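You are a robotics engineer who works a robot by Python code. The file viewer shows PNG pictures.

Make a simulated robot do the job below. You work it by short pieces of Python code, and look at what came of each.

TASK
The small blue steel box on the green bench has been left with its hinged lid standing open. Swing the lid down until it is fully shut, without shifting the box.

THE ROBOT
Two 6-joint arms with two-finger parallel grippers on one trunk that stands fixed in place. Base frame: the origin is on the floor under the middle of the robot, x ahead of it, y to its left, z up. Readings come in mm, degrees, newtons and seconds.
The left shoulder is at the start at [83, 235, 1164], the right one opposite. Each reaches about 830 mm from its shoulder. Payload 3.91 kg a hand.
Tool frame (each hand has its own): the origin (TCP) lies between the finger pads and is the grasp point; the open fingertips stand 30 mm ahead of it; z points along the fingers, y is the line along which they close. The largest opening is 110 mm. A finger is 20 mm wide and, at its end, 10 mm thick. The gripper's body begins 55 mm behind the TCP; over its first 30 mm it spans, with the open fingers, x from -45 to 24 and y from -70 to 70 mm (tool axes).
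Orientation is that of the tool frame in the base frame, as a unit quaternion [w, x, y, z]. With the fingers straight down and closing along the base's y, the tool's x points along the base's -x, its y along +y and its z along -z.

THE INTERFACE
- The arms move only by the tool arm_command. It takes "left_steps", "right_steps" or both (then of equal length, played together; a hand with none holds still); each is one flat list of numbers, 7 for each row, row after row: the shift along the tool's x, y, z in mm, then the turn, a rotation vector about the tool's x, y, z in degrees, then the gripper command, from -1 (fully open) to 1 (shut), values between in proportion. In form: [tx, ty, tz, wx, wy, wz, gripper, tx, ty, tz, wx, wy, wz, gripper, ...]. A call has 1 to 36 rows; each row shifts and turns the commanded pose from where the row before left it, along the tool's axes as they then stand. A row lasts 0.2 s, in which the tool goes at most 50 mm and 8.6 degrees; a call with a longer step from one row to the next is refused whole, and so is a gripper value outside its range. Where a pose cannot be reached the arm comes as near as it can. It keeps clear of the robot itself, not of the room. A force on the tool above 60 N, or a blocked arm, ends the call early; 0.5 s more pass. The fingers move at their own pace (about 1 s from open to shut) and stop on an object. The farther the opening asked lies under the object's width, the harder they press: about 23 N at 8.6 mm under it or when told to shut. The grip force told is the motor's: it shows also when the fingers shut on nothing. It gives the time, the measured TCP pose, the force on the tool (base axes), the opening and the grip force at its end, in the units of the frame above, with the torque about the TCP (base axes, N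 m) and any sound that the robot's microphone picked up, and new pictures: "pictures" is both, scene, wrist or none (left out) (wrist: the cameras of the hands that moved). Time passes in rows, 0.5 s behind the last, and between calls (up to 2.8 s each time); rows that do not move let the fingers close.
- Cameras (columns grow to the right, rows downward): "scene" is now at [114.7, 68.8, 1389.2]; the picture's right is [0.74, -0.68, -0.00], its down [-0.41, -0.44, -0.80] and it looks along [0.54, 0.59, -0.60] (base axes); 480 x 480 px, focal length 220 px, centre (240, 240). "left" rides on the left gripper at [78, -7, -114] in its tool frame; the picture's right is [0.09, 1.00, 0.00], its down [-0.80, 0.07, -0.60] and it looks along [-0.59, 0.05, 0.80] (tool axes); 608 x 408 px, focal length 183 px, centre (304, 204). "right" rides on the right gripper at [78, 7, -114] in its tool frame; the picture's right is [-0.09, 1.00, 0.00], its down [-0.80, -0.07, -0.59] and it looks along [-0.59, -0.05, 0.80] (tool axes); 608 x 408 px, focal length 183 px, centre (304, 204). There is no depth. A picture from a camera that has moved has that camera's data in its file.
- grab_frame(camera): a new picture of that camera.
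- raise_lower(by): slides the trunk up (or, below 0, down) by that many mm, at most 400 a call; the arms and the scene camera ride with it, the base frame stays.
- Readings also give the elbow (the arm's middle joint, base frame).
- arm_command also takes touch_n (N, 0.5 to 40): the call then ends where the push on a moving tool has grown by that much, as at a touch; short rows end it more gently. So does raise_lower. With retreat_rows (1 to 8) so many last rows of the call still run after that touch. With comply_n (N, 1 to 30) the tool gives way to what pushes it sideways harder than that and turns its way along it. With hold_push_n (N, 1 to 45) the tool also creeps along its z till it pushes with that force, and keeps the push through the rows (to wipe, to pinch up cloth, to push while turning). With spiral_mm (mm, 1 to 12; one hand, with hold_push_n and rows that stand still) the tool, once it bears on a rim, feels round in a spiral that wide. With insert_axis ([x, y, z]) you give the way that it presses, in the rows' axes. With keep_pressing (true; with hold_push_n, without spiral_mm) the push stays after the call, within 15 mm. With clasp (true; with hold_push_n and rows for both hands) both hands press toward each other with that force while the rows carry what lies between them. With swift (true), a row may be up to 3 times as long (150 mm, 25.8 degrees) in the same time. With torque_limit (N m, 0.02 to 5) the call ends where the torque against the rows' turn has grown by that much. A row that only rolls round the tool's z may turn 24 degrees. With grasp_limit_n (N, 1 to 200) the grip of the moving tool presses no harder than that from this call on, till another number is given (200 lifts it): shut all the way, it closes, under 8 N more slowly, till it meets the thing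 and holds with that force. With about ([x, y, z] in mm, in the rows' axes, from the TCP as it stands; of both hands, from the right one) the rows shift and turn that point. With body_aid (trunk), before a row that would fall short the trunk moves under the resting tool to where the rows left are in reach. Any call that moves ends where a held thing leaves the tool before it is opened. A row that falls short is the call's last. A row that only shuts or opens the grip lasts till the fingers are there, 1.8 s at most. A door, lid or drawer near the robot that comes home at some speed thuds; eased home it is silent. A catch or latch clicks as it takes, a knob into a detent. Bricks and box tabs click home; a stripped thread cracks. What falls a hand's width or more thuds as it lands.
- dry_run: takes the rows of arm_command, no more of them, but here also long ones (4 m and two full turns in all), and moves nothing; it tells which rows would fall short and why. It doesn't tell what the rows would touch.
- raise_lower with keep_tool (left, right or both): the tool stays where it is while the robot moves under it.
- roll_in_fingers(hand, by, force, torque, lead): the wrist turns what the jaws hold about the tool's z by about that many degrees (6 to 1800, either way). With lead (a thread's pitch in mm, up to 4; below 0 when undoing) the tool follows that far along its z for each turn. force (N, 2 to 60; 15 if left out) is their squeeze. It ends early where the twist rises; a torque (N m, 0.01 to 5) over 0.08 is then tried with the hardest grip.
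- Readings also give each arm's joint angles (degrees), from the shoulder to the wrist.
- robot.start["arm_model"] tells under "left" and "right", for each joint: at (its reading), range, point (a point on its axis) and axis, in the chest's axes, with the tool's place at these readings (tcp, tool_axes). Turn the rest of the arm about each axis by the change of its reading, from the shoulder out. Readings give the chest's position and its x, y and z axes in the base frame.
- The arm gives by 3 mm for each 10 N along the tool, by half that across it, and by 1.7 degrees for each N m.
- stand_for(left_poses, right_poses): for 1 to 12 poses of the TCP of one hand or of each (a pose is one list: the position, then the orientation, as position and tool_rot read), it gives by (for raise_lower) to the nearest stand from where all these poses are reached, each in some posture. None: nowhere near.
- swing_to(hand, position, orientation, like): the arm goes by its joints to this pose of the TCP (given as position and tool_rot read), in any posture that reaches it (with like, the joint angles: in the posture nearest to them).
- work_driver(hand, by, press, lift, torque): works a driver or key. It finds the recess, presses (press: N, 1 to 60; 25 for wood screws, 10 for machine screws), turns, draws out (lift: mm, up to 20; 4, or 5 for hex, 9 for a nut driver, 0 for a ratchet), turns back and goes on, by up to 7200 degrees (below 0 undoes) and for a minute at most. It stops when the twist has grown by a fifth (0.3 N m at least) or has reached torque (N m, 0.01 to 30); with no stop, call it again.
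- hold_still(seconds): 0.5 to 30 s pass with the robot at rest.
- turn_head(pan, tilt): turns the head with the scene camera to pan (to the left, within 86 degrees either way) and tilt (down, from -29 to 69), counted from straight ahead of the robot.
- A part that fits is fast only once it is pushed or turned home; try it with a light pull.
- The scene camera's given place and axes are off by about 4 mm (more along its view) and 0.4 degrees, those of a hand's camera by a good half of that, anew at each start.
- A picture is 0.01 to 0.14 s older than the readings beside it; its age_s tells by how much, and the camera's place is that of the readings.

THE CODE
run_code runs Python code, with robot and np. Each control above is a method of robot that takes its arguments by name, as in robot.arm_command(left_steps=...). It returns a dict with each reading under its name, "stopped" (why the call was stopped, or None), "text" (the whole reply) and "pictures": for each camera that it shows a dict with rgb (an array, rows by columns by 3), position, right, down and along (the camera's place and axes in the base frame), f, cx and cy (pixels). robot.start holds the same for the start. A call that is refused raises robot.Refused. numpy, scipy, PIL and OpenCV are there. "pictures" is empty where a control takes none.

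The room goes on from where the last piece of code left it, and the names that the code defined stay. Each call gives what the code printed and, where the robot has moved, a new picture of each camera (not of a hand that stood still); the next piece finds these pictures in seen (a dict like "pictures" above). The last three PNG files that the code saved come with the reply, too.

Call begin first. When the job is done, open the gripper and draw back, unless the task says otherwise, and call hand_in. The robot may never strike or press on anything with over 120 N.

Request:
begin()

```text
The code runs in /workdir/runs/start0.
t: 0.0
left_position: [355.4, 413.5, 1165.2]
left_tool_rot: [0.0, -0.001, 1.0, -0.001]
left_wrist_force: [0.2, 1.6, 0.6]
left_moment: [0.02, 0.01, 0.01]
left_grip_width: 110.0
left_finger_force: 0.1
left_joint angles: [9.9, 128.0, 0.0, 116.6, 128.5, -82.7, 23.4]
left_elbow: [77.9, 509.4, 1379.2]
right_position: [591.4, 114.6, 1230.5]
right_tool_rot: [-0.001, 0.0, 1.0, -0.001]
right_wrist_force: [-0.9, 0.0, -0.2]
right_moment: [-0.04, -0.01, 0.01]
right_grip_width: 109.9
right_finger_force: 0.0
right_joint angles: [118.0, -10.7, 0.0, 8.6, 27.5, -115.4, 36.9]
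right_elbow: [366.1, -44.5, 1313.7]
trunk travel left (down, up): [-659.0, 281.0]
chest position: [3.6, 2.4, 1163.5]
chest axes: [[1.0, 0.0004, -0.0037], [-0.0004, 1.0, -0.0027], [0.0037, 0.0027, 1.0]]
head pan, tilt: [47.5, 36.6]
at 0 s; pictures: scene, right, left
```

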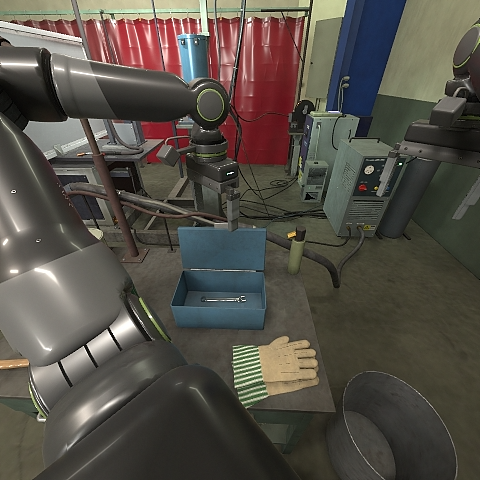

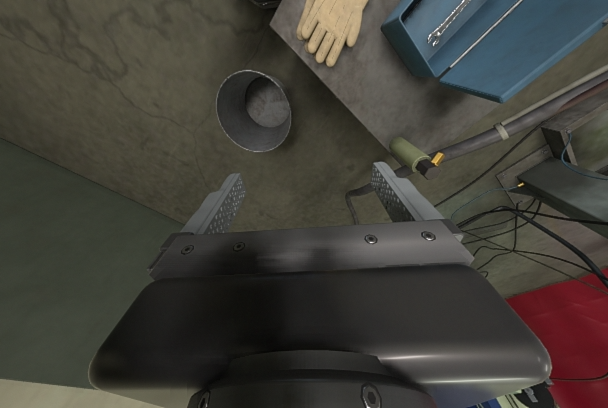

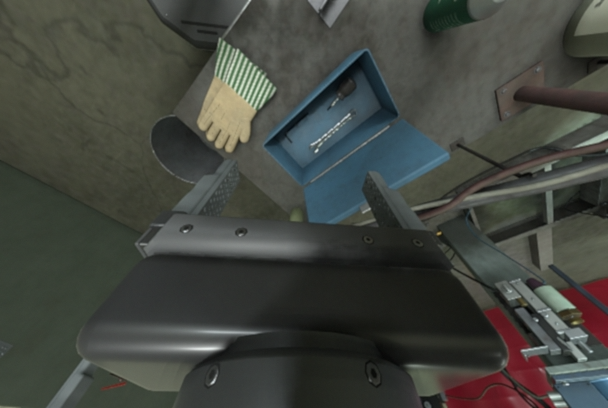

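```python
from PIL import Image
import json
print(robot.start.keys())
P0=robot.start['pictures']
for k,p in P0.items():
    print(k,{a:(np.round(b,4).tolist() if a!='rgb' else b.shape) for a,b in p.items() if not isinstance(b,str)})
print(robot.start['arm_model'])
def crop(p,box,s,name):
    im=Image.fromarray(np.asarray(p['rgb']).astype(np.uint8)).crop(box)
    im=im.resize((im.width*s,im.height*s),Image.BICUBIC); im.save(name)
crop(P0['scene'],(150,200,330,350),6,'a.png')
crop(P0['left'],(250,30,470,240),5,'b.png')
crop(P0['right'],(370,0,608,130),5,'c.png')
```

```text
dict_keys(['stopped', 'text', 't', 'left_position', 'left_tool_rot', 'left_wrist_force', 'left_moment', 'left_grip_width', 'left_finger_force', 'left_joint angles', 'left_elbow', 'right_position', 'right_tool_rot', 'right_wrist_force', 'right_moment', 'right_grip_width', 'right_finger_force', 'right_joint angles', 'right_elbow', 'trunk travel left (down, up)', 'chest position', 'chest axes', 'head pan, tilt', 'pictures', 'arm_model'])
scene {'position': [114.7, 68.8, 1389.2], 'right': [0.7375, -0.6754, -0.0009], 'down': [-0.4053, -0.4416, -0.8004], 'along': [0.5402, 0.5907, -0.5994], 'f': 220.2, 'cx': 240.0, 'cy': 240.0, 'age_s': 0.086, 'rgb': (480, 480, 3)}
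right {'position': [514.3, 120.9, 1342.7], 'right': [0.0887, 0.9961, 0.0003], 'down': [0.8014, -0.0715, 0.5938], 'along': [0.5916, -0.0525, -0.8046], 'f': 183.3, 'cx': 304.0, 'cy': 204.0, 'age_s': 0.082, 'rgb': (408, 608, 3)}
left {'position': [276.4, 407.1, 1278.6], 'right': [-0.0909, 0.9958, 0.0012], 'down': [0.8007, 0.0724, 0.5947], 'along': [0.5922, 0.0551, -0.804], 'f': 183.3, 'cx': 304.0, 'cy': 204.0, 'age_s': 0.077, 'rgb': (408, 608, 3)}
{'left': {'at': [9.94, 128.01, 0.0, 116.6, 128.53, -82.69, 23.37], 'range': [[-66.0, 170.0], [-23.0, 147.0], [0.0, 0.0], [2.0, 144.0], [-164.0, 164.0], [-115.0, 115.0], [-172.0, 172.0]], 'point': [[75.7, 161.8, 0.9], [78.7, 231.8, 1.4], [71.2, 314.5, 65.6], [73.3, 506.6, 218.9], [165.5, 484.0, 220.1], [345.4, 406.8, 196.2], [345.8, 407.0, 141.2]], 'axis': [[0.0009, -0.9682, -0.25], [0.9844, -0.0432, 0.1708], [0.0, 0.0, 0.0], [0.1609, 0.6145, -0.7723], [-0.9122, 0.3913, 0.1213], [-0.395, -0.9187, -0.0066], [-0.0081, -0.0037, 1.0]], 'slides': [False, False, False, False, False, False, False], 'tcp': [346.9, 407.5, 6.2], 'tool_axes': [[-1.0, -0.0018, -0.0081], [-0.0019, 1.0, 0.0037], [0.0081, 0.0037, -1.0]]}, 'right': {'at': [117.97, -10.72, 0.0, 8.61, 27.48, -115.41, 36.93], 'range': [[-66.0, 170.0], [-23.0, 147.0], [0.0, 0.0], [2.0, 144.0], [-164.0, 164.0], [-115.0, 115.0], [-172.0, 172.0]], 'point': [[75.7, -168.2, 0.0], [90.9, -231.9, 24.5], [174.8, -177.9, 57.2], [361.1, -47.6, 150.6], [439.6, -0.1, 175.0], [581.5, 106.6, 261.0], [581.8, 106.8, 206.0]], 'axis': [[-0.0009, -0.9696, 0.2448], [0.4721, -0.2162, -0.8546], [0.0, 0.0, 0.0], [0.3723, -0.8298, 0.4156], [0.7194, 0.541, 0.4357], [0.6009, -0.7993, 0.0002], [0.0059, 0.0042, -1.0]], 'slides': [False, False, False, False, False, False, False], 'tcp': [582.6, 107.4, 71.0], 'tool_axes':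 [[-1.0, -0.0001, -0.0059], [-0.0002, 1.0, 0.0042], [0.0059, 0.0042, -1.0]]}}
at 0 s; pictures: a.png, b.png, c.png
```

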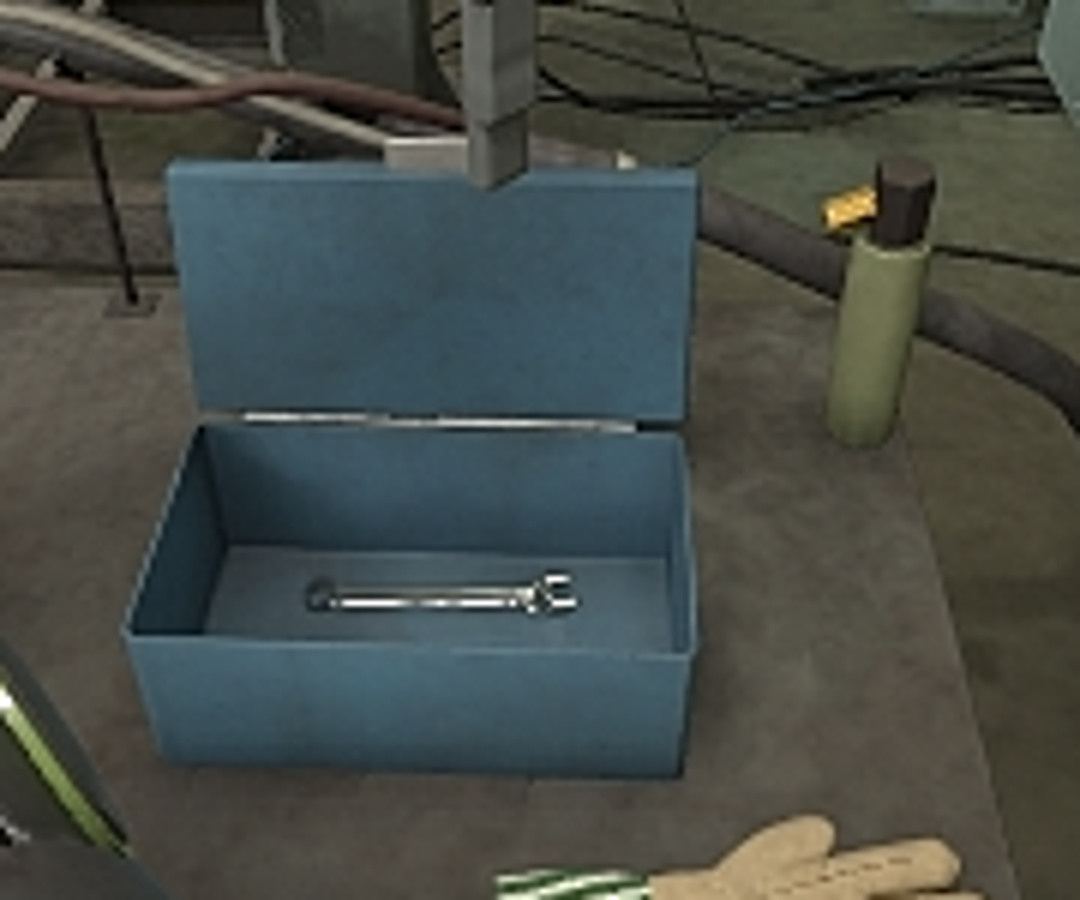

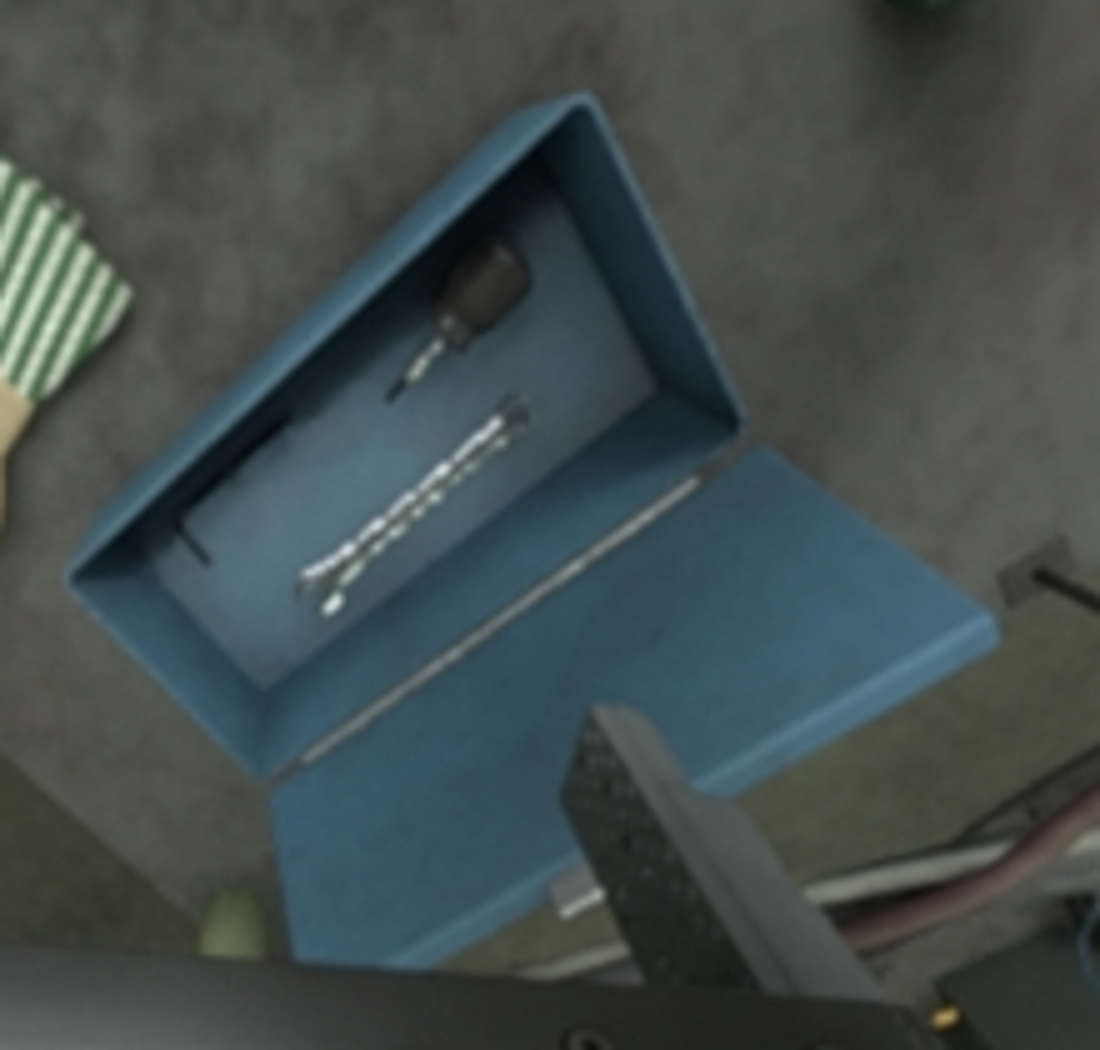

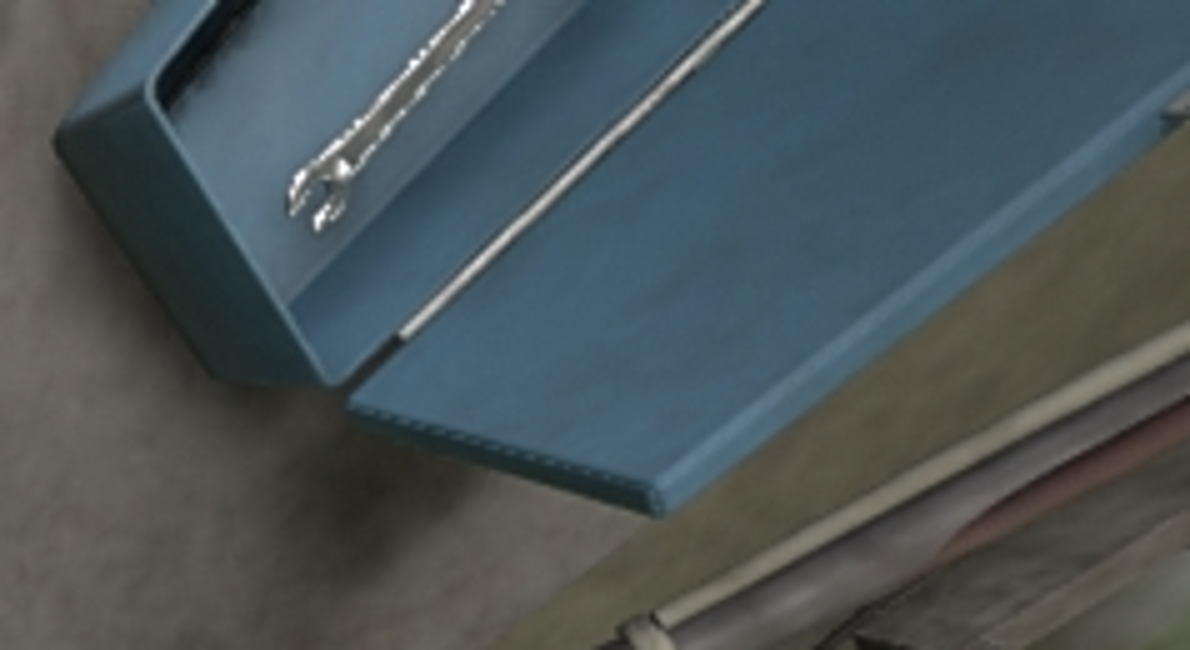

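```python
def ray(p,u,v):
    d=np.array(p['along'])+(u-p['cx'])/p['f']*np.array(p['right'])+(v-p['cy'])/p['f']*np.array(p['down'])
    return np.array(p['position'],float),d/np.linalg.norm(d)
def tri(rs):
    A=np.zeros((3,3));b=np.zeros(3)
    for o,d in rs:
        M=np.eye(3)-np.outer(d,d);A+=M;b+=M@o
    x=np.linalg.solve(A,b)
    return x,[round(float(np.linalg.norm(np.cross(x-o,d))),1) for o,d in rs]
def proj(p,X):
    d=np.array(X)-np.array(p['position'])
    z=d@np.array(p['along'])
    return np.array([p['cx']+p['f']*(d@np.array(p['right']))/z,p['cy']+p['f']*(d@np.array(p['down']))/z])
S=lambda u,v:ray(P0['scene'],150+u/6,200+v/6)
L=lambda u,v:ray(P0['left'],250+u/5,30+v/5)
Rr=lambda u,v:ray(P0['right'],370+u/5,v/5)
pts={'FL':[S(125,632),L(588,93)],'FR':[S(695,655),L(68,578),Rr(148,90)],'BL':[S(200,423),L(745,425)],'BR':[S(684,432),L(260,778),Rr(333,385)],
'TLi':[S(168,178),L(990,612)],'TLo':[S(172,162),L(998,640)],'TRi':[S(697,185),Rr(652,487)],'TRo':[S(697,170),Rr(660,517)],'botFR':[S(682,778),Rr(55,140)],
'lidBR':[S(686,420),L(272,792),Rr(350,402)],'lidBL':[S(198,408),L(765,445)],'torch':[S(905,170),ray(P0['right'],428,168)]}
X={}
for k,r in pts.items():
    X[k],e=tri(r);print(k,X[k].round(1),e)
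```

```text
FL [238.5 522.4 827.1] [3.4, 3.4]
FR [447.2 320.3 817.2] [3.2, 4.7, 2.6]
BL [343.9 625.9 829. ] [3.6, 3.6]
BR [555.5 427.5 820.7] [4.2, 6.2, 2.3]
TLi [370.7 659.6 976.7] [2.9, 2.9]
TLo [377.4 663.4 982.4] [2.1, 2.1]
TRi [584.2 454.8 977.6] [1.2, 1.2]
TRo [594.1 463.2 978.1] [0.4, 0.4]
botFR [449.5 319.8 707.6] [1.8, 1.8]
lidBR [563.2 434.9 822.2] [4.5, 6.0, 3.3]
lidBL [351.  639.6 827. ] [3.1, 3.1]
torch [734.2 409.4 935.2] [6.1, 6.1]
at 0 s; pictures: none, as the robot has not moved
```

```python
from scipy.spatial.transform import Rotation as Rot
def q2R(q): return Rot.from_quat([q[1],q[2],q[3],q[0]]).as_matrix()
def R2q(R):
    q=Rot.from_matrix(R).as_quat(); return [float(q[3]),float(q[0]),float(q[1]),float(q[2])]
last=robot.start
def pose(h='left',r=None):
    r=r or last
    return np.array(r[h+'_position'],float),q2R(r[h+'_tool_rot'])
def rows_through(p,R,way,mm=30,deg=6):
    rows=[]
    for (p1,R1,g) in way:
        p1=np.array(p1,float)
        rv=Rot.from_matrix(R.T@R1).as_rotvec()
        n=max(1,int(np.ceil(max(np.linalg.norm(p1-p)/mm,np.degrees(np.linalg.norm(rv))/deg))))
        dp=(p1-p)/n
        for i in range(n):
            rows+= list(R.T@dp)+list(np.degrees(rv/n))+[g]
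            R=R@Rot.from_rotvec(rv/n).as_matrix()
        p=p1
    return [float(x) for x in rows]
def show(r,h='left'):
    print('t',r['t'],'stopped',r['stopped'],'pos',r[h+'_position'],'rot',r[h+'_tool_rot'],'F',r[h+'_wrist_force'],'M',r[h+'_moment'],'w',r[h+'_grip_width'],'gf',r[h+'_finger_force'],'j',r[h+'_joint angles'],'elbow',r[h+'_elbow'])
def go(way,h='left',mm=30,deg=6,**kw):
    global last
    p,R=pose(h)
    rows=rows_through(p,R,way,mm,deg)
    last=robot.arm_command(**{h+'_steps':rows},**kw)
    show(last,h);return last
def dry(way,h='left',mm=30,deg=6):
    p,R=pose(h)
    r=robot.dry_run(**{h+'_steps':rows_through(p,R,way,mm,deg)});print(r['text'])
b=np.array([0.70,0.714,0]);b/=np.linalg.norm(b)   # front->back
up=np.array([0,0,1.]);l=np.cross(up,b)
Rdown=np.column_stack([-b,l,-up])
way=[([425,500,1100],Rdown,-1)]
dry(way)
r=go(way,pictures='both');print(r['text'])
P1=r['pictures']
crop(P1['left'],(154,20,454,250),4,'a.png')
```

```text
every row is in reach
t 2.2 stopped None pos [425.1, 500.9, 1100.5] rot [0.001, -0.389, 0.921, 0.001] F [-0.6, -0.3, 0.1] M [-0.03, 0.03, -0.01] w 110.0 gf 0.1 j [-17.7, 133.9, 0.0, 98.3, 131.9, -66.9, 47.8] elbow [148.2, 488.0, 1393.4]
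t: 2.2
left_position: [425.1, 500.9, 1100.5]
left_tool_rot: [0.001, -0.389, 0.921, 0.001]
left_wrist_force: [-0.6, -0.3, 0.1]
left_moment: [-0.03, 0.03, -0.01]
left_grip_width: 110.0
left_finger_force: 0.1
left_joint angles: [-17.7, 133.9, 0.0, 98.3, 131.9, -66.9, 47.8]
left_elbow: [148.2, 488.0, 1393.4]
right_position: [591.3, 114.4, 1230.9]
right_tool_rot: [-0.001, 0.0, 1.0, -0.001]
right_wrist_force: [-0.3, -0.1, 0.2]
right_moment: [0.03, -0.01, -0.02]
right_grip_width: 109.9
right_finger_force: 0.0
right_joint angles: [118.4, -10.7, 0.0, 7.7, 27.6, -115.0, 36.7]
right_elbow: [362.9, -46.7, 1315.6]
left joints allow a turn about the tool's z of: [210.0, -120.0]
trunk travel left (down, up): [-659.0, 281.0]
chest position: [3.6, 2.5, 1163.5]
chest axes: [[1.0, 0.0, -0.0037], [0.0, 1.0, -0.0029], [0.0037, 0.0029, 1.0]]
head pan, tilt: [47.5, 36.6]
at 2 s; pictures: scene, left, a.png
```

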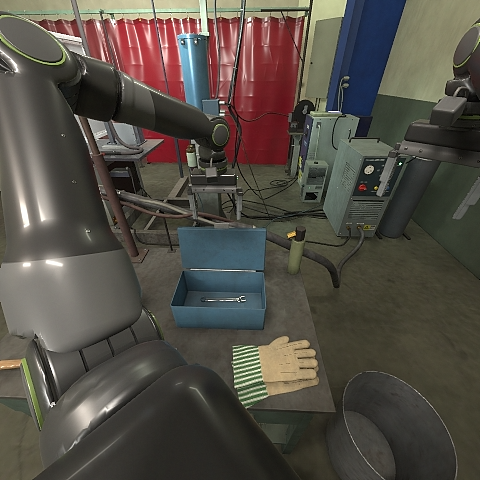

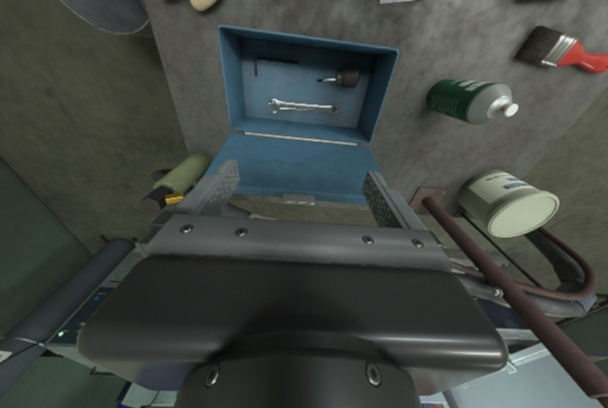

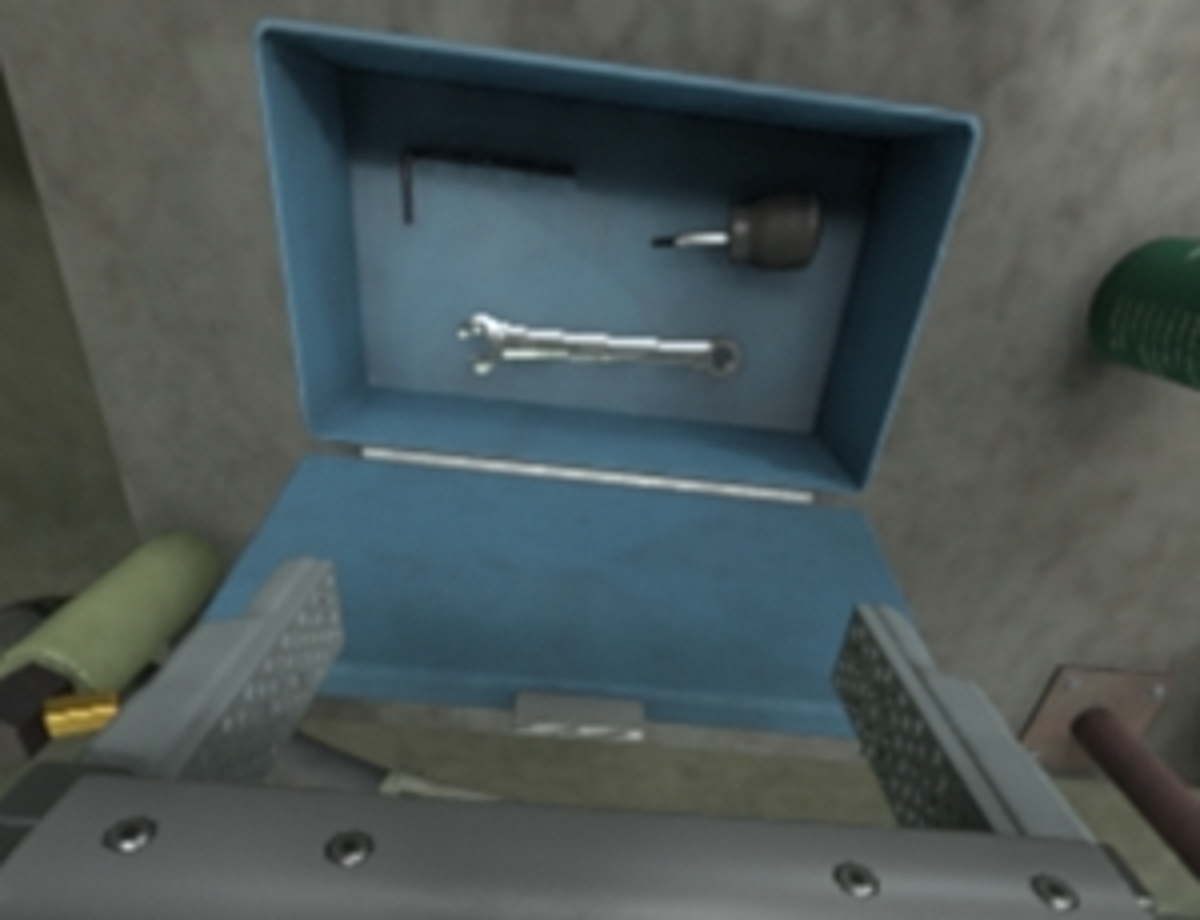

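```python
def rotax(a,deg): return Rot.from_rotvec(np.array(a)*np.radians(deg)).as_matrix()
crop(P1['scene'],(170,210,280,290),10,'a.png')
# tilt so that fingers point forward-down
R2=rotax(l,-25)@Rdown
print(R2[:,2])
way=[([440,520,1040],R2,-1)]
dry(way)
r=go(way,pictures='both');P2=r['pictures']
crop(P2['left'],(154,20,454,250),4,'b.png')
```

```text
[ 0.29586296  0.30178022 -0.90630779]
every row is in reach
t 4.4 stopped None pos [438.2, 518.8, 1041.1] rot [0.201, -0.377, 0.9, 0.082] F [0.1, -0.2, -0.2] M [-0.01, 0.01, -0.01] w 110.0 gf 0.0 j [-16.9, 124.2, 0.0, 115.5, 86.4, -52.8, 81.1] elbow [129.5, 529.5, 1352.3]
at 4 s; pictures: scene, left, a.png, b.png
```

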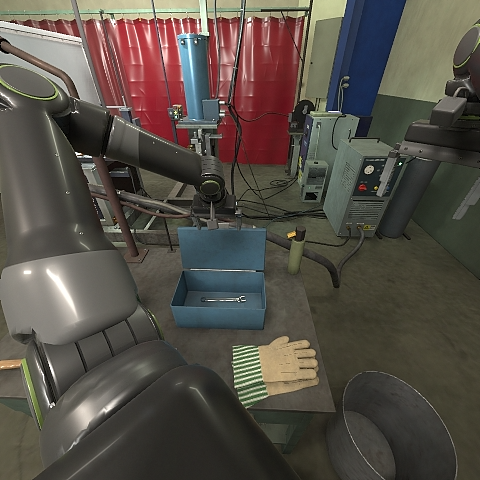

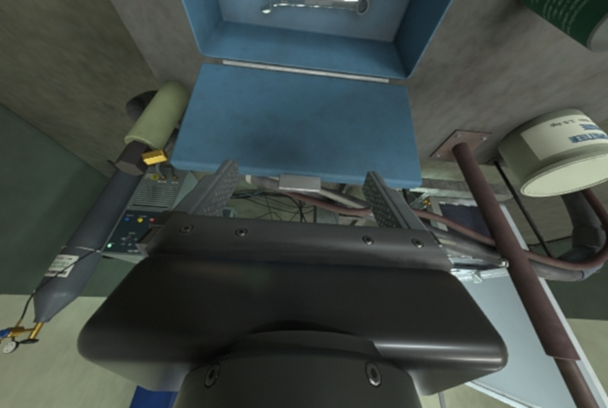

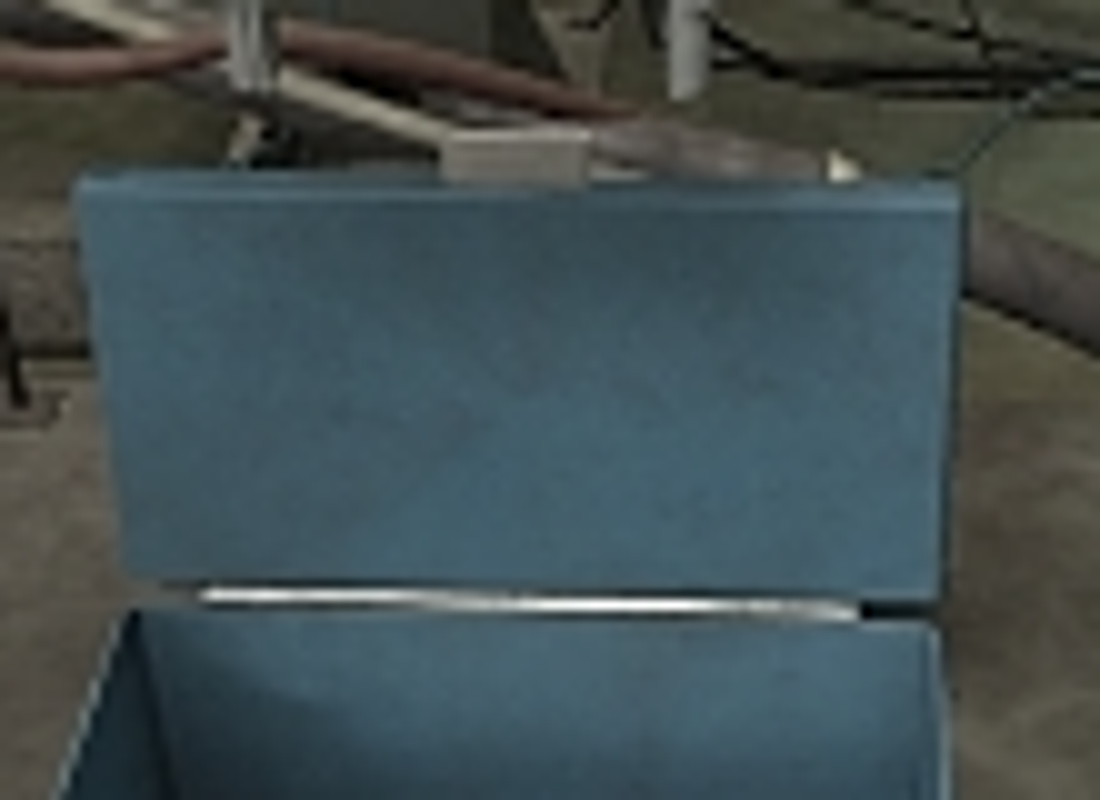

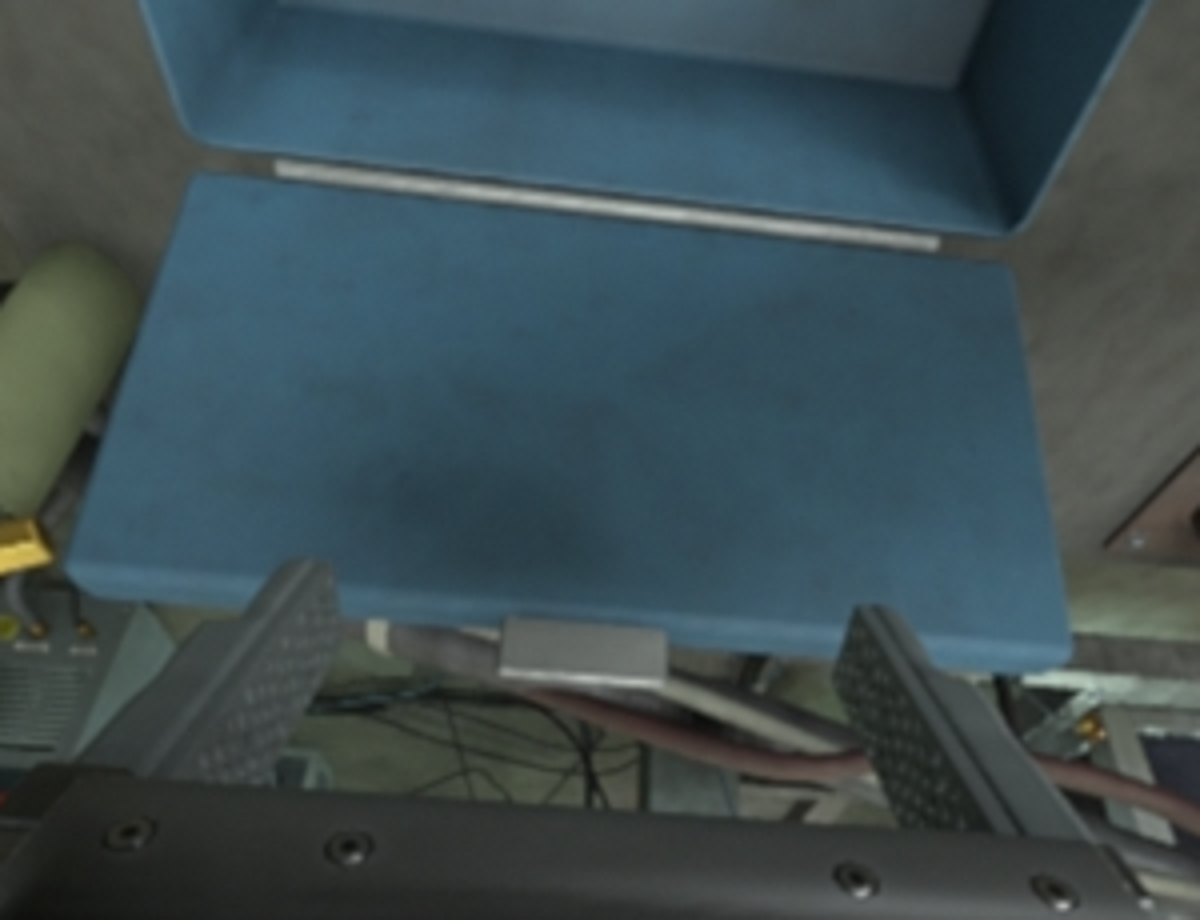

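```python
L1=lambda u,v:ray(P1['left'],154+u/4,20+v/4)
L2=lambda u,v:ray(P2['left'],154+u/4,20+v/4)
S1=lambda u,v:ray(P1['scene'],170+u/10,210+v/10)
pts={'FL':[L(588,93),L1(978,120),S(125,632)],'FR':[L(68,578),L1(260,24),Rr(148,90),S(695,655)],
'BL':[L(745,425),L1(866,490),L2(1020,236),S1(132,608)],'BR':[L(260,778),L1(308,438),L2(188,140),Rr(333,385),S1(938,626)],
'pinR':[L(303,762),L1(362,452),L2(275,168),Rr(402,338),S1(860,612)],'pinL':[L(697,482),L1(812,497),L2(940,243),S1(200,595)],
'TLi':[L(990,612),L2(1072,645),S1(76,190)],'TRi':[L2(68,565),Rr(652,487),S1(962,207)],
'tabRtip':[L(562,912),L1(515,728),L2(500,672),S1(590,137)],'tabLtip':[L1(644,733),L2(667,680),S1(441,135)],
'tabRbase':[L(549,882),L1(517,692),L2(506,617),S1(588,184),Rr(1165,112)],'tabLbase':[L1(643,702),L2(665,629),S1(443,181)]}
o=np.array([452,530,825.])
for k,rr in pts.items():
    X[k],e=tri(rr)
    nl=[q for q in rr if q[0][0]>200 and q[0][1]>200]
    x2=tri(nl)[0] if len(nl)>1 else X[k]*np.nan
    f=lambda x:np.round([(x-o)@b,(x-o)@l,x[2]],1)
    print(k,X[k].round(1),e,'box frame',f(X[k]),'left only',f(x2))
```

```text
FL [239.5 522.2 825.2] [4.7, 2.8, 2.2] box frame [-154.3  146.3  825.2] left only [-154.6  153.4  805.7]
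FR [446.1 319.1 819.8] [4.7, 2.5, 3.8, 2.7] box frame [-154.7 -143.5  819.8] left only [-157.  -143.2  815.7]
BL [346.2 630.6 821.4] [4.5, 0.4, 1.4, 2.8] box frame [ -2.2 146.  821.4] left only [  3.4 152.5 806.3]
BR [554.9 426.2 821. ] [5.9, 1.7, 1.0, 3.3, 2.3] box frame [  -2.1 -146.2  821. ] left only [-3.000e-01 -1.488e+02  8.122e+02]
pinR [538.9 449.1 823.2] [4.3, 2.3, 1.3, 4.2, 1.5] box frame [   3.1 -118.7  823.2] left only [   3.9 -120.   816.8]
pinL [369.7 616.7 822. ] [2.7, 1.8, 1.6, 1.4] box frame [  4.3 119.4 822. ] left only [  9.4 123.2 808.8]
TLi [372.1 662.9 973.9] [3.0, 2.1, 3.2] box frame [ 39.  150.1 973.9] left only [ 44.2 155.1 966.7]
TRi [583.1 452.8 978. ] [3.0, 2.6, 0.5] box frame [  36.6 -147.7  978. ] left only [nan nan nan]
tabRtip [498.6 543.5 996.7] [3.6, 1.1, 1.2, 2.8] box frame [ 42.2 -23.8 996.7] left only [ 45.  -24.  992.7]
tabLtip [463.2 574.3 998.5] [0.6, 2.3, 2.3] box frame [ 39.5  23.1 998.5] left only [ 43.7  23.6 993. ]
tabRbase [496.9 542.  980.3] [4.2, 2.6, 2.4, 1.9, 4.9] box frame [ 40.  -23.7 980.3] left only [ 41.6 -24.1 975.3]
tabLbase [460.8 571.3 983.4] [0.5, 2.4, 2.1] box frame [ 35.7  22.6 983.4] left only [ 40.6  23.  976.9]
at 4 s; pictures: none, as the robot has not moved
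```

```python
H=o+4*b; H[2]=822
def e_(t): t=np.radians(t); return -b*np.cos(t)+up*np.sin(t)
def n_(t): t=np.radians(t); return b*np.sin(t)+up*np.cos(t)
def Rt(phi,s):
    z=-e_(phi); x=s*l; return np.column_stack([x,np.cross(z,x),z])
for s in (1,-1):
  for endphi in (10,30):
    way=[(H+e_(103)*260,Rt(95,s),-1)]
    for th in np.linspace(103,0,8):
        phi=endphi+(95-endphi)*th/103
        way.append((H+e_(th)*167+e_(phi)*30,Rt(phi,s),-1))
    print(s,endphi);dry(way,mm=49,deg=8.5)
```

```text
1 10
left hand would fall short: row 12, 22, 23, 24, 25, 26, 27, 28 (row 12: joint 2, 4 at its end (1 is at the shoulder); short by 5.0 mm and 4.0 degrees; another posture of the arm reaches the last pose; with body_aid the robot looks for a place from which the rows are in reach)
1 30
left hand would fall short: row 12, 22, 23, 24, 25, 26, 27, 28 (row 12: joint 2, 4 at its end (1 is at the shoulder); short by 5.0 mm and 4.0 degrees; another posture of the arm reaches the last pose; with body_aid the robot looks for a place from which the rows are in reach)
-1 10
left hand would fall short: row 11, 12, 18, 19, 20, 21, 22, 23, 24, 25, 26, 27, 28 (row 11: joint 2 at its end (1 is at the shoulder); short by 9.0 mm and 8.0 degrees; another posture of the arm reaches the last pose; with body_aid the robot looks for a place from which the rows are in reach)
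-1 30
left hand would fall short: row 11, 12, 18, 19, 20, 21, 22, 23, 24, 25, 26, 27, 28 (row 11: joint 2 at its end (1 is at the shoulder); short by 9.0 mm and 8.0 degrees; another posture of the arm reaches the last pose; with body_aid the robot looks for a place from which the rows are in reach)
at 4 s; pictures: scene
```

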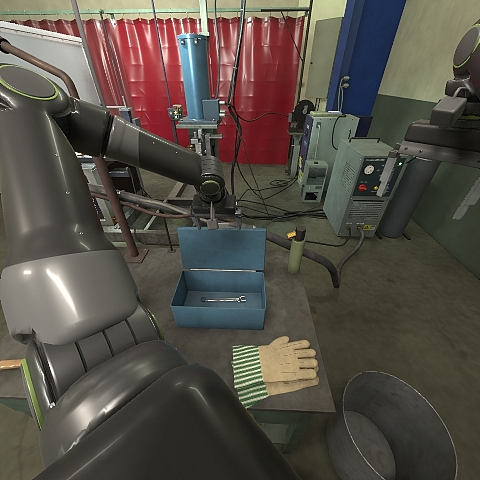

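```python
from scipy.optimize import least_squares
AM=robot.start['arm_model']
Cp=np.array(robot.start['chest position']);CA=np.array(robot.start['chest axes']).T
def fk(q,h='left',dz=0,full=False):
    m=AM[h];R=np.eye(3);t=np.zeros(3);pts=[]
    for i in range(7):
        p=np.array(m['point'][i]);a=np.array(m['axis'][i])
        pts.append(Cp+[0,0,dz]+CA@(R@p+t))
        if i==2: continue
        Ri=Rot.from_rotvec(a/np.linalg.norm(a)*np.radians(q[i]-m['at'][i])).as_matrix()
        t=R@(p-Ri@p)+t;R=R@Ri
    P=Cp+[0,0,dz]+CA@(R@np.array(m['tcp'])+t);RR=CA@R@np.array(m['tool_axes']).T
    return (P,RR,pts) if full else (P,RR)
print(fk(last['left_joint angles'])[0],last['left_position'])
idx=[0,1,3,4,5,6]
def ik(P,R,q0,h='left',dz=0):
    rg=np.array(AM[h]['range'])[idx]
    def f(x):
        q=np.zeros(7);q[idx]=x;p,r=fk(q,h,dz)
        return np.r_[p-P,200*Rot.from_matrix(r.T@R).as_rotvec()]
    s=least_squares(f,np.clip(np.array(q0,float)[idx],rg[:,0]+.1,rg[:,1]-.1),bounds=(rg[:,0],rg[:,1]),max_nfev=60)
    q=np.zeros(7);q[idx]=s.x
    return q,np.linalg.norm(s.fun),min((s.x-rg[:,0]).min(),(rg[:,1]-s.x).min())
rng=np.random.default_rng(0)
def sols(P,R,h='left',dz=0,n=14):
    rg=np.array(AM[h]['range']);out=[]
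    for i in range(n):
        q,e,m=ik(P,R,rng.uniform(rg[:,0],rg[:,1]),h,dz)
        if e<1 and not any(np.abs(q-x).max()<3 for x in out): out.append(q)
    return out
import time;t0=time.time()
for dz in (-100,0,130,260):
  for s in (1,-1):
    path=[(H+e_(th)*167+e_(25+70*th/103)*30,Rt(25+70*th/103,s)) for th in np.linspace(103,0,9)]
    for q in sols(*path[0],dz=dz):
        q0=q.copy();E=[];M=[]
        for P,R in path:
            q,e,m=ik(P,R,q,dz=dz);E.append(e);M.append(m)
        print(dz,s,q0.round(),q.round(),'err',round(max(E),1),'margin',round(min(M),1),'elbow',fk(q0,dz=dz,full=True)[2][3].round(),fk(q,dz=dz,full=True)[2][3].round())
print(time.time()-t0)
```

```text
[ 433.6462251   514.27125487 1044.08024421] [438.2, 518.8, 1041.1]
-100 1 [-44. 147.   0.  65. -20.  75. 109.] [ -14.   62.    0.  144. -164.   95.  169.] err 94.8 margin 0.0 elbow [ 246.  445. 1283.] [ 39. 542. 901.]
-100 1 [-44. 147.   0.  65. 160. -75. -71.] [-66. 147.   0. 144.  -1. -81.  85.] err 80.5 margin 0.0 elbow [ 246.  445. 1283.] [ 288.  462. 1213.]
-100 -1 [-44. 147.   0.  65. 160. -75. 109.] [-22.   6.   0. 144. -42. -71. 132.] err 70.1 margin 0.0 elbow [ 246.  445. 1283.] [-37. 266. 734.]
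-100 -1 [-44. 147.   0.  65. -20.  75. -71.] [ -56.  147.    0.  144. -164.   70.   79.] err 92.1 margin 0.0 elbow [ 246.  445. 1283.] [ 272.  453. 1248.]
130 1 [  26.   57.    0.   73.   57. -109.  -51.] [-30.   2.   0. 110. -58. -40. -16.] err 0.0 margin 5.5 elbow [ 217.  519. 1138.] [-83. 237. 981.]
130 1 [  26.   57.    0.   73. -123.  109.  129.] [ -34.   26.    0.  106. -164.   15.  122.] err 130.1 margin 0.0 elbow [ 217.  519. 1138.] [-106.  376. 1029.]
130 -1 [  26.   57.    0.   73.   57. -109.  129.] [-30.   2.   0. 110. -58. -40. 164.] err 0.0 margin 5.5 elbow [ 217.  519. 1138.] [-83. 237. 981.]
130 -1 [  26.   57.    0.   73. -123.  109.  -51.] [ -34.   26.    0.  106. -164.   15.  -58.] err 130.1 margin 0.0 elbow [ 217.  519. 1138.] [-106.  376. 1029.]
260 1 [  23.   47.    0.   60. -134.   95.  120.] [-21.   2.   0.  77. -89. -35.  23.] err 105.0 margin 0.0 elbow [ 219.  481. 1215.] [ -32.  244. 1091.]
260 1 [ 23.  47.   0.  60.  46. -95. -60.] [-21.   2.   0.  77. -89. -35.  23.] err 0.0 margin 19.9 elbow [ 219.  481. 1215.] [ -32.  244. 1091.]
260 -1 [  23.   47.    0.   60. -134.   95.  -60.] [ -21.    2.    0.   77.  -89.  -35. -157.] err 105.0 margin 0.0 elbow [ 219.  481. 1215.] [ -32.  244. 1091.]
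260 -1 [ 23.  47.   0.  60.  46. -95. 120.] [-23.   4.   0.  87. -61. -35. 172.] err 36.5 margin 0.0 elbow [ 219.  481. 1215.] [ -41.  252. 1094.]
9.56625485420227
at 4 s; pictures: none, as the robot has not moved
```

```python
for nm,(pa,ti) in zip('abc',[(80,0),(20,-15),(47.5,36.6)]):
    r=robot.turn_head(pan=pa,tilt=ti); last=r
    crop(r['pictures']['scene'],(0,0,480,480),2,nm+'.png')
```

```text
at 9 s; pictures: scene, a.png, b.png, c.png
```

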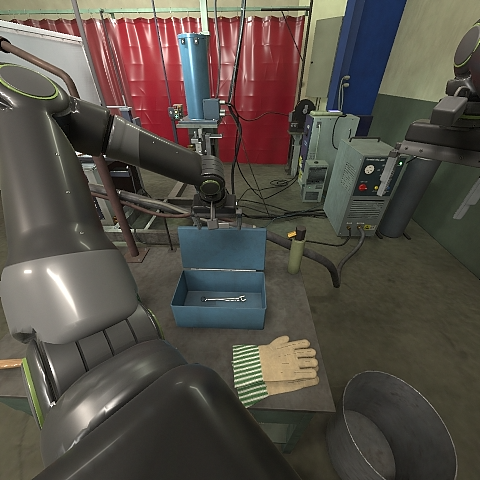

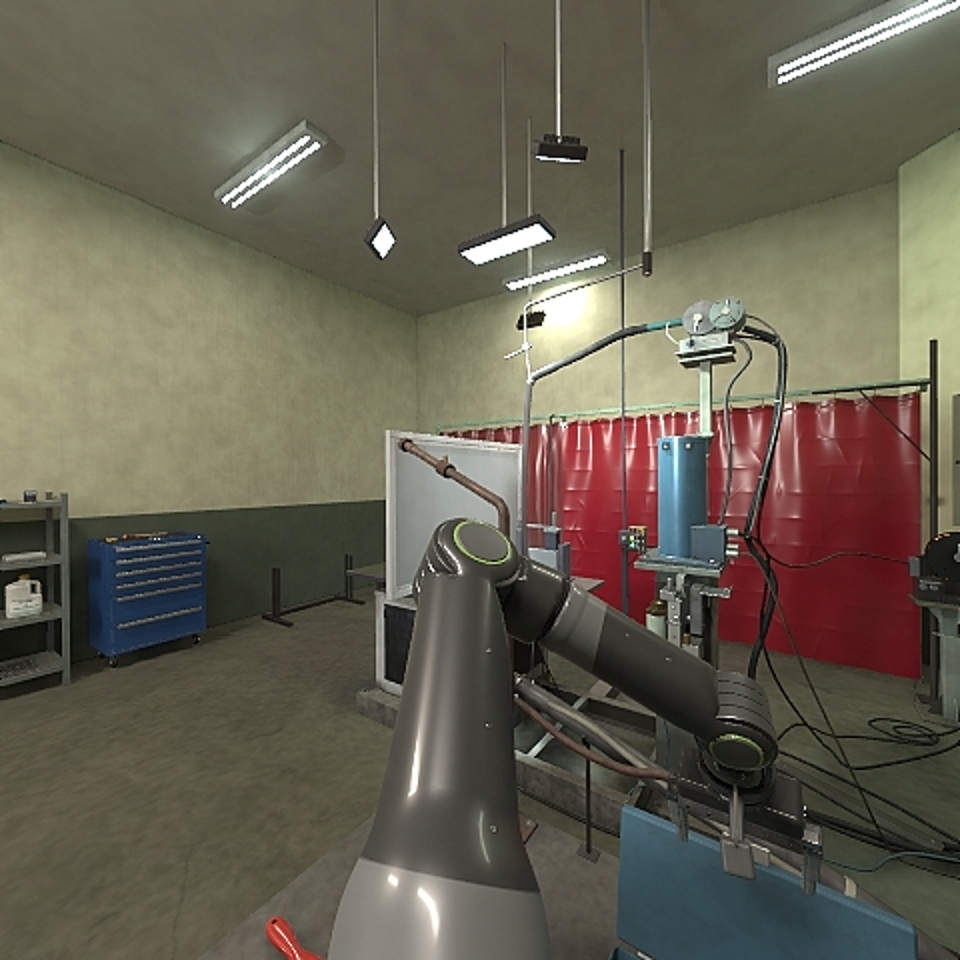

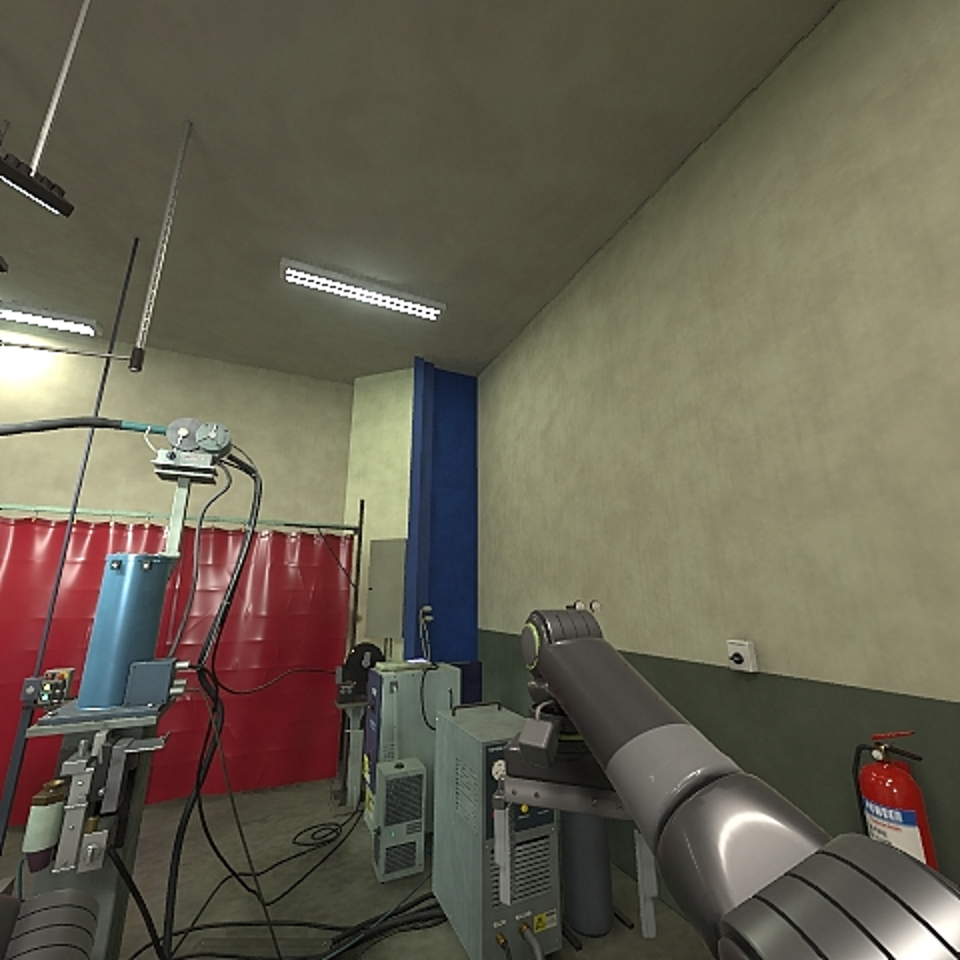

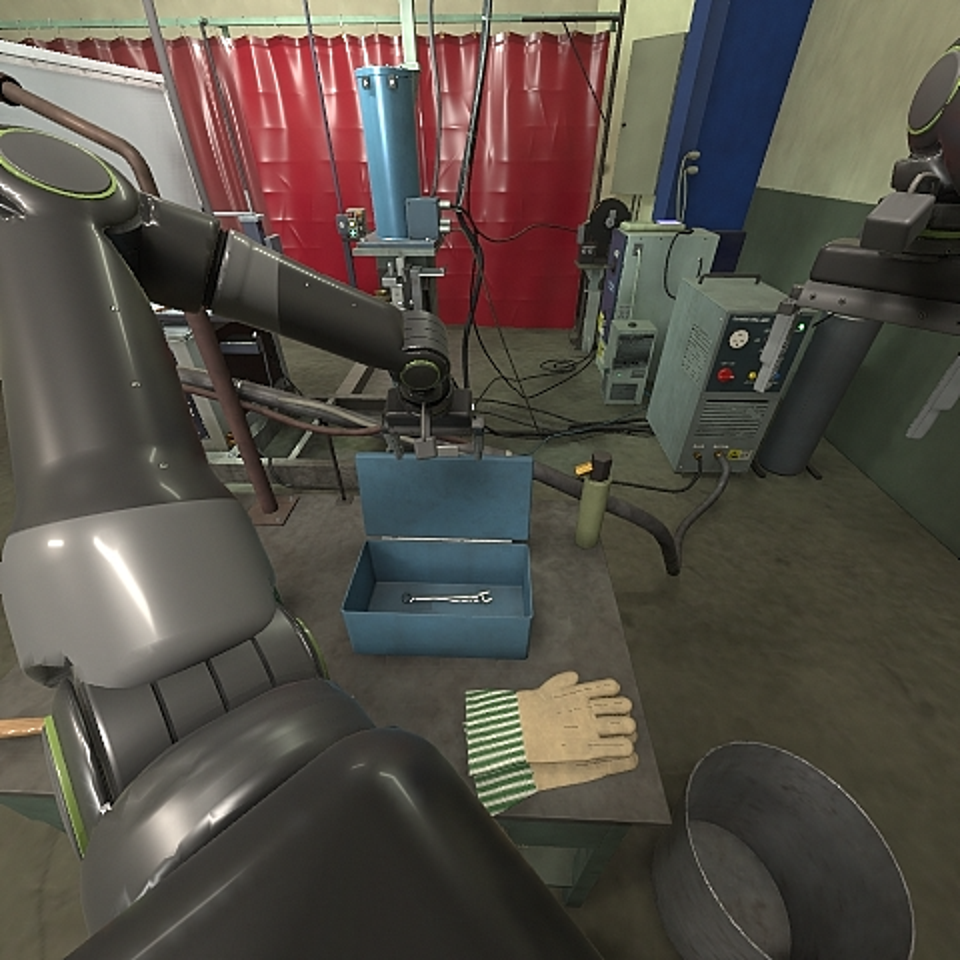

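```python
last=robot.raise_lower(by=240);show(last);print(last['chest position'])
dz=last['chest position'][2]-Cp[2]
Ph=H+e_(103)*300;Rh=Rt(95,1)
qh,e,m=ik(Ph,Rh,[23,47,0,60,46,-95,-60],dz=dz);print(Ph,qh.round(),e,m)
q0=np.array(last['left_joint angles'])
for s in np.linspace(0,1,9):
    P,R,pp=fk(q0+(qh-q0)*s,dz=dz,full=True);print(P.round(),R[:,2].round(2),'elbow',pp[3].round())
dry([(Ph,Rh,-1)])
```

```text
t 12.4 stopped None pos [437.5, 518.4, 1281.0] rot [0.201, -0.377, 0.9, 0.082] F [-0.3, -0.3, -1.2] M [0.0, -0.04, 0.01] w 110.0 gf 0.1 j [-16.2, 123.5, 0.0, 115.6, 86.2, -53.7, 80.9] elbow [124.7, 529.3, 1583.6]
[4.9, 4.2, 1402.5]
[ 502.04482624  581.04572277 1114.31101944] [  31.   55.    0.   63.   51. -108.  -58.] 4.281322307799781e-13 7.366044927590494
[ 433.  515. 1284.] [ 0.3  0.3 -0.9] elbow [ 126.  528. 1587.]
[ 446.  561. 1299.] [ 0.34  0.34 -0.87] elbow [ 107.  553. 1546.]
[ 452.  604. 1302.] [ 0.35  0.37 -0.86] elbow [  99.  571. 1500.]
[ 453.  639. 1290.] [ 0.33  0.37 -0.87] elbow [ 100.  581. 1450.]
[ 454.  661. 1265.] [ 0.28  0.34 -0.9 ] elbow [ 113.  583. 1401.]
[ 459.  668. 1230.] [ 0.22  0.28 -0.94] elbow [ 134.  577. 1354.]
[ 469.  657. 1189.] [ 0.14  0.18 -0.97] elbow [ 164.  563. 1312.]
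[ 484.  627. 1149.] [ 0.05  0.06 -1.  ] elbow [ 201.  539. 1276.]
[ 502.  581. 1114.] [-0.06 -0.06 -1.  ] elbow [ 241.  508. 1249.]
left hand would fall short: row 10, 11, 12, 13, 14, 15, 16 (row 10: joint 2, 4 at its end (1 is at the shoulder); short by 4.0 mm and 2.0 degrees; another posture of the arm reaches the last pose; with body_aid the robot looks for a place from which the rows are in reach)
at 12 s; pictures: scene, right, left
```

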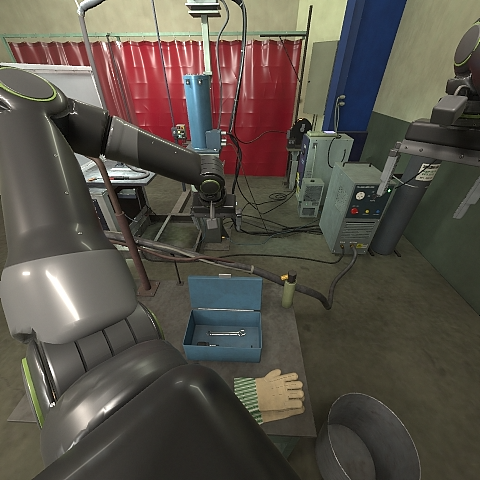

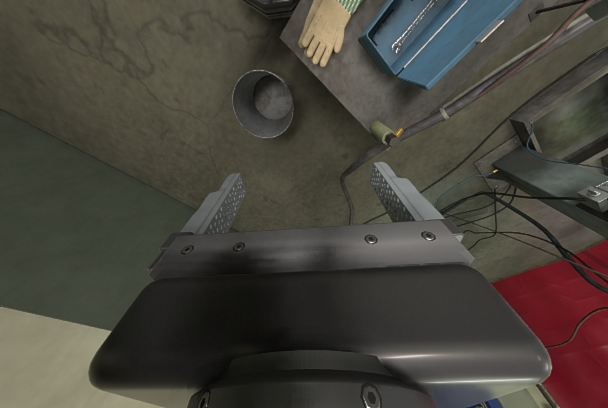

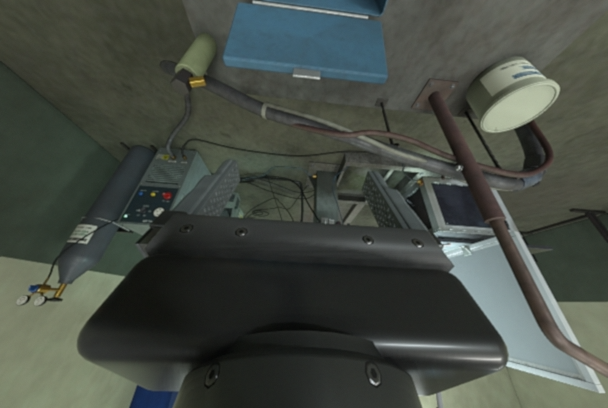

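```python
P3=dict(seen)
last=robot.swing_to(hand='left',position=[float(x) for x in Ph],orientation=R2q(Rh),like=[float(x) for x in qh]);show(last)
for endphi in (10,25,35):
    way=[]
    for th in np.linspace(103,0,10):
        phi=endphi+(95-endphi)*th/103
        way.append((H+e_(th)*167+e_(phi)*30,Rt(phi,1),-1))
    way.append((way[-1][0]-b*25-up*10,way[-1][1],-1))
    print(endphi);dry(way,mm=49,deg=8.5)
```

```text
t 15.7 stopped None pos [500.8, 581.9, 1113.9] rot [-0.018, 0.381, 0.923, -0.042] F [0.0, 0.4, -0.2] M [0.0, 0.01, 0.04] w 110.0 gf 0.0 j [29.1, 55.5, 0.0, 66.3, 52.8, -108.0, -56.6] elbow [232.8, 510.3, 1250.4]
10
every row is in reach
25
every row is in reach
35
every row is in reach
at 16 s; pictures: scene, left
```

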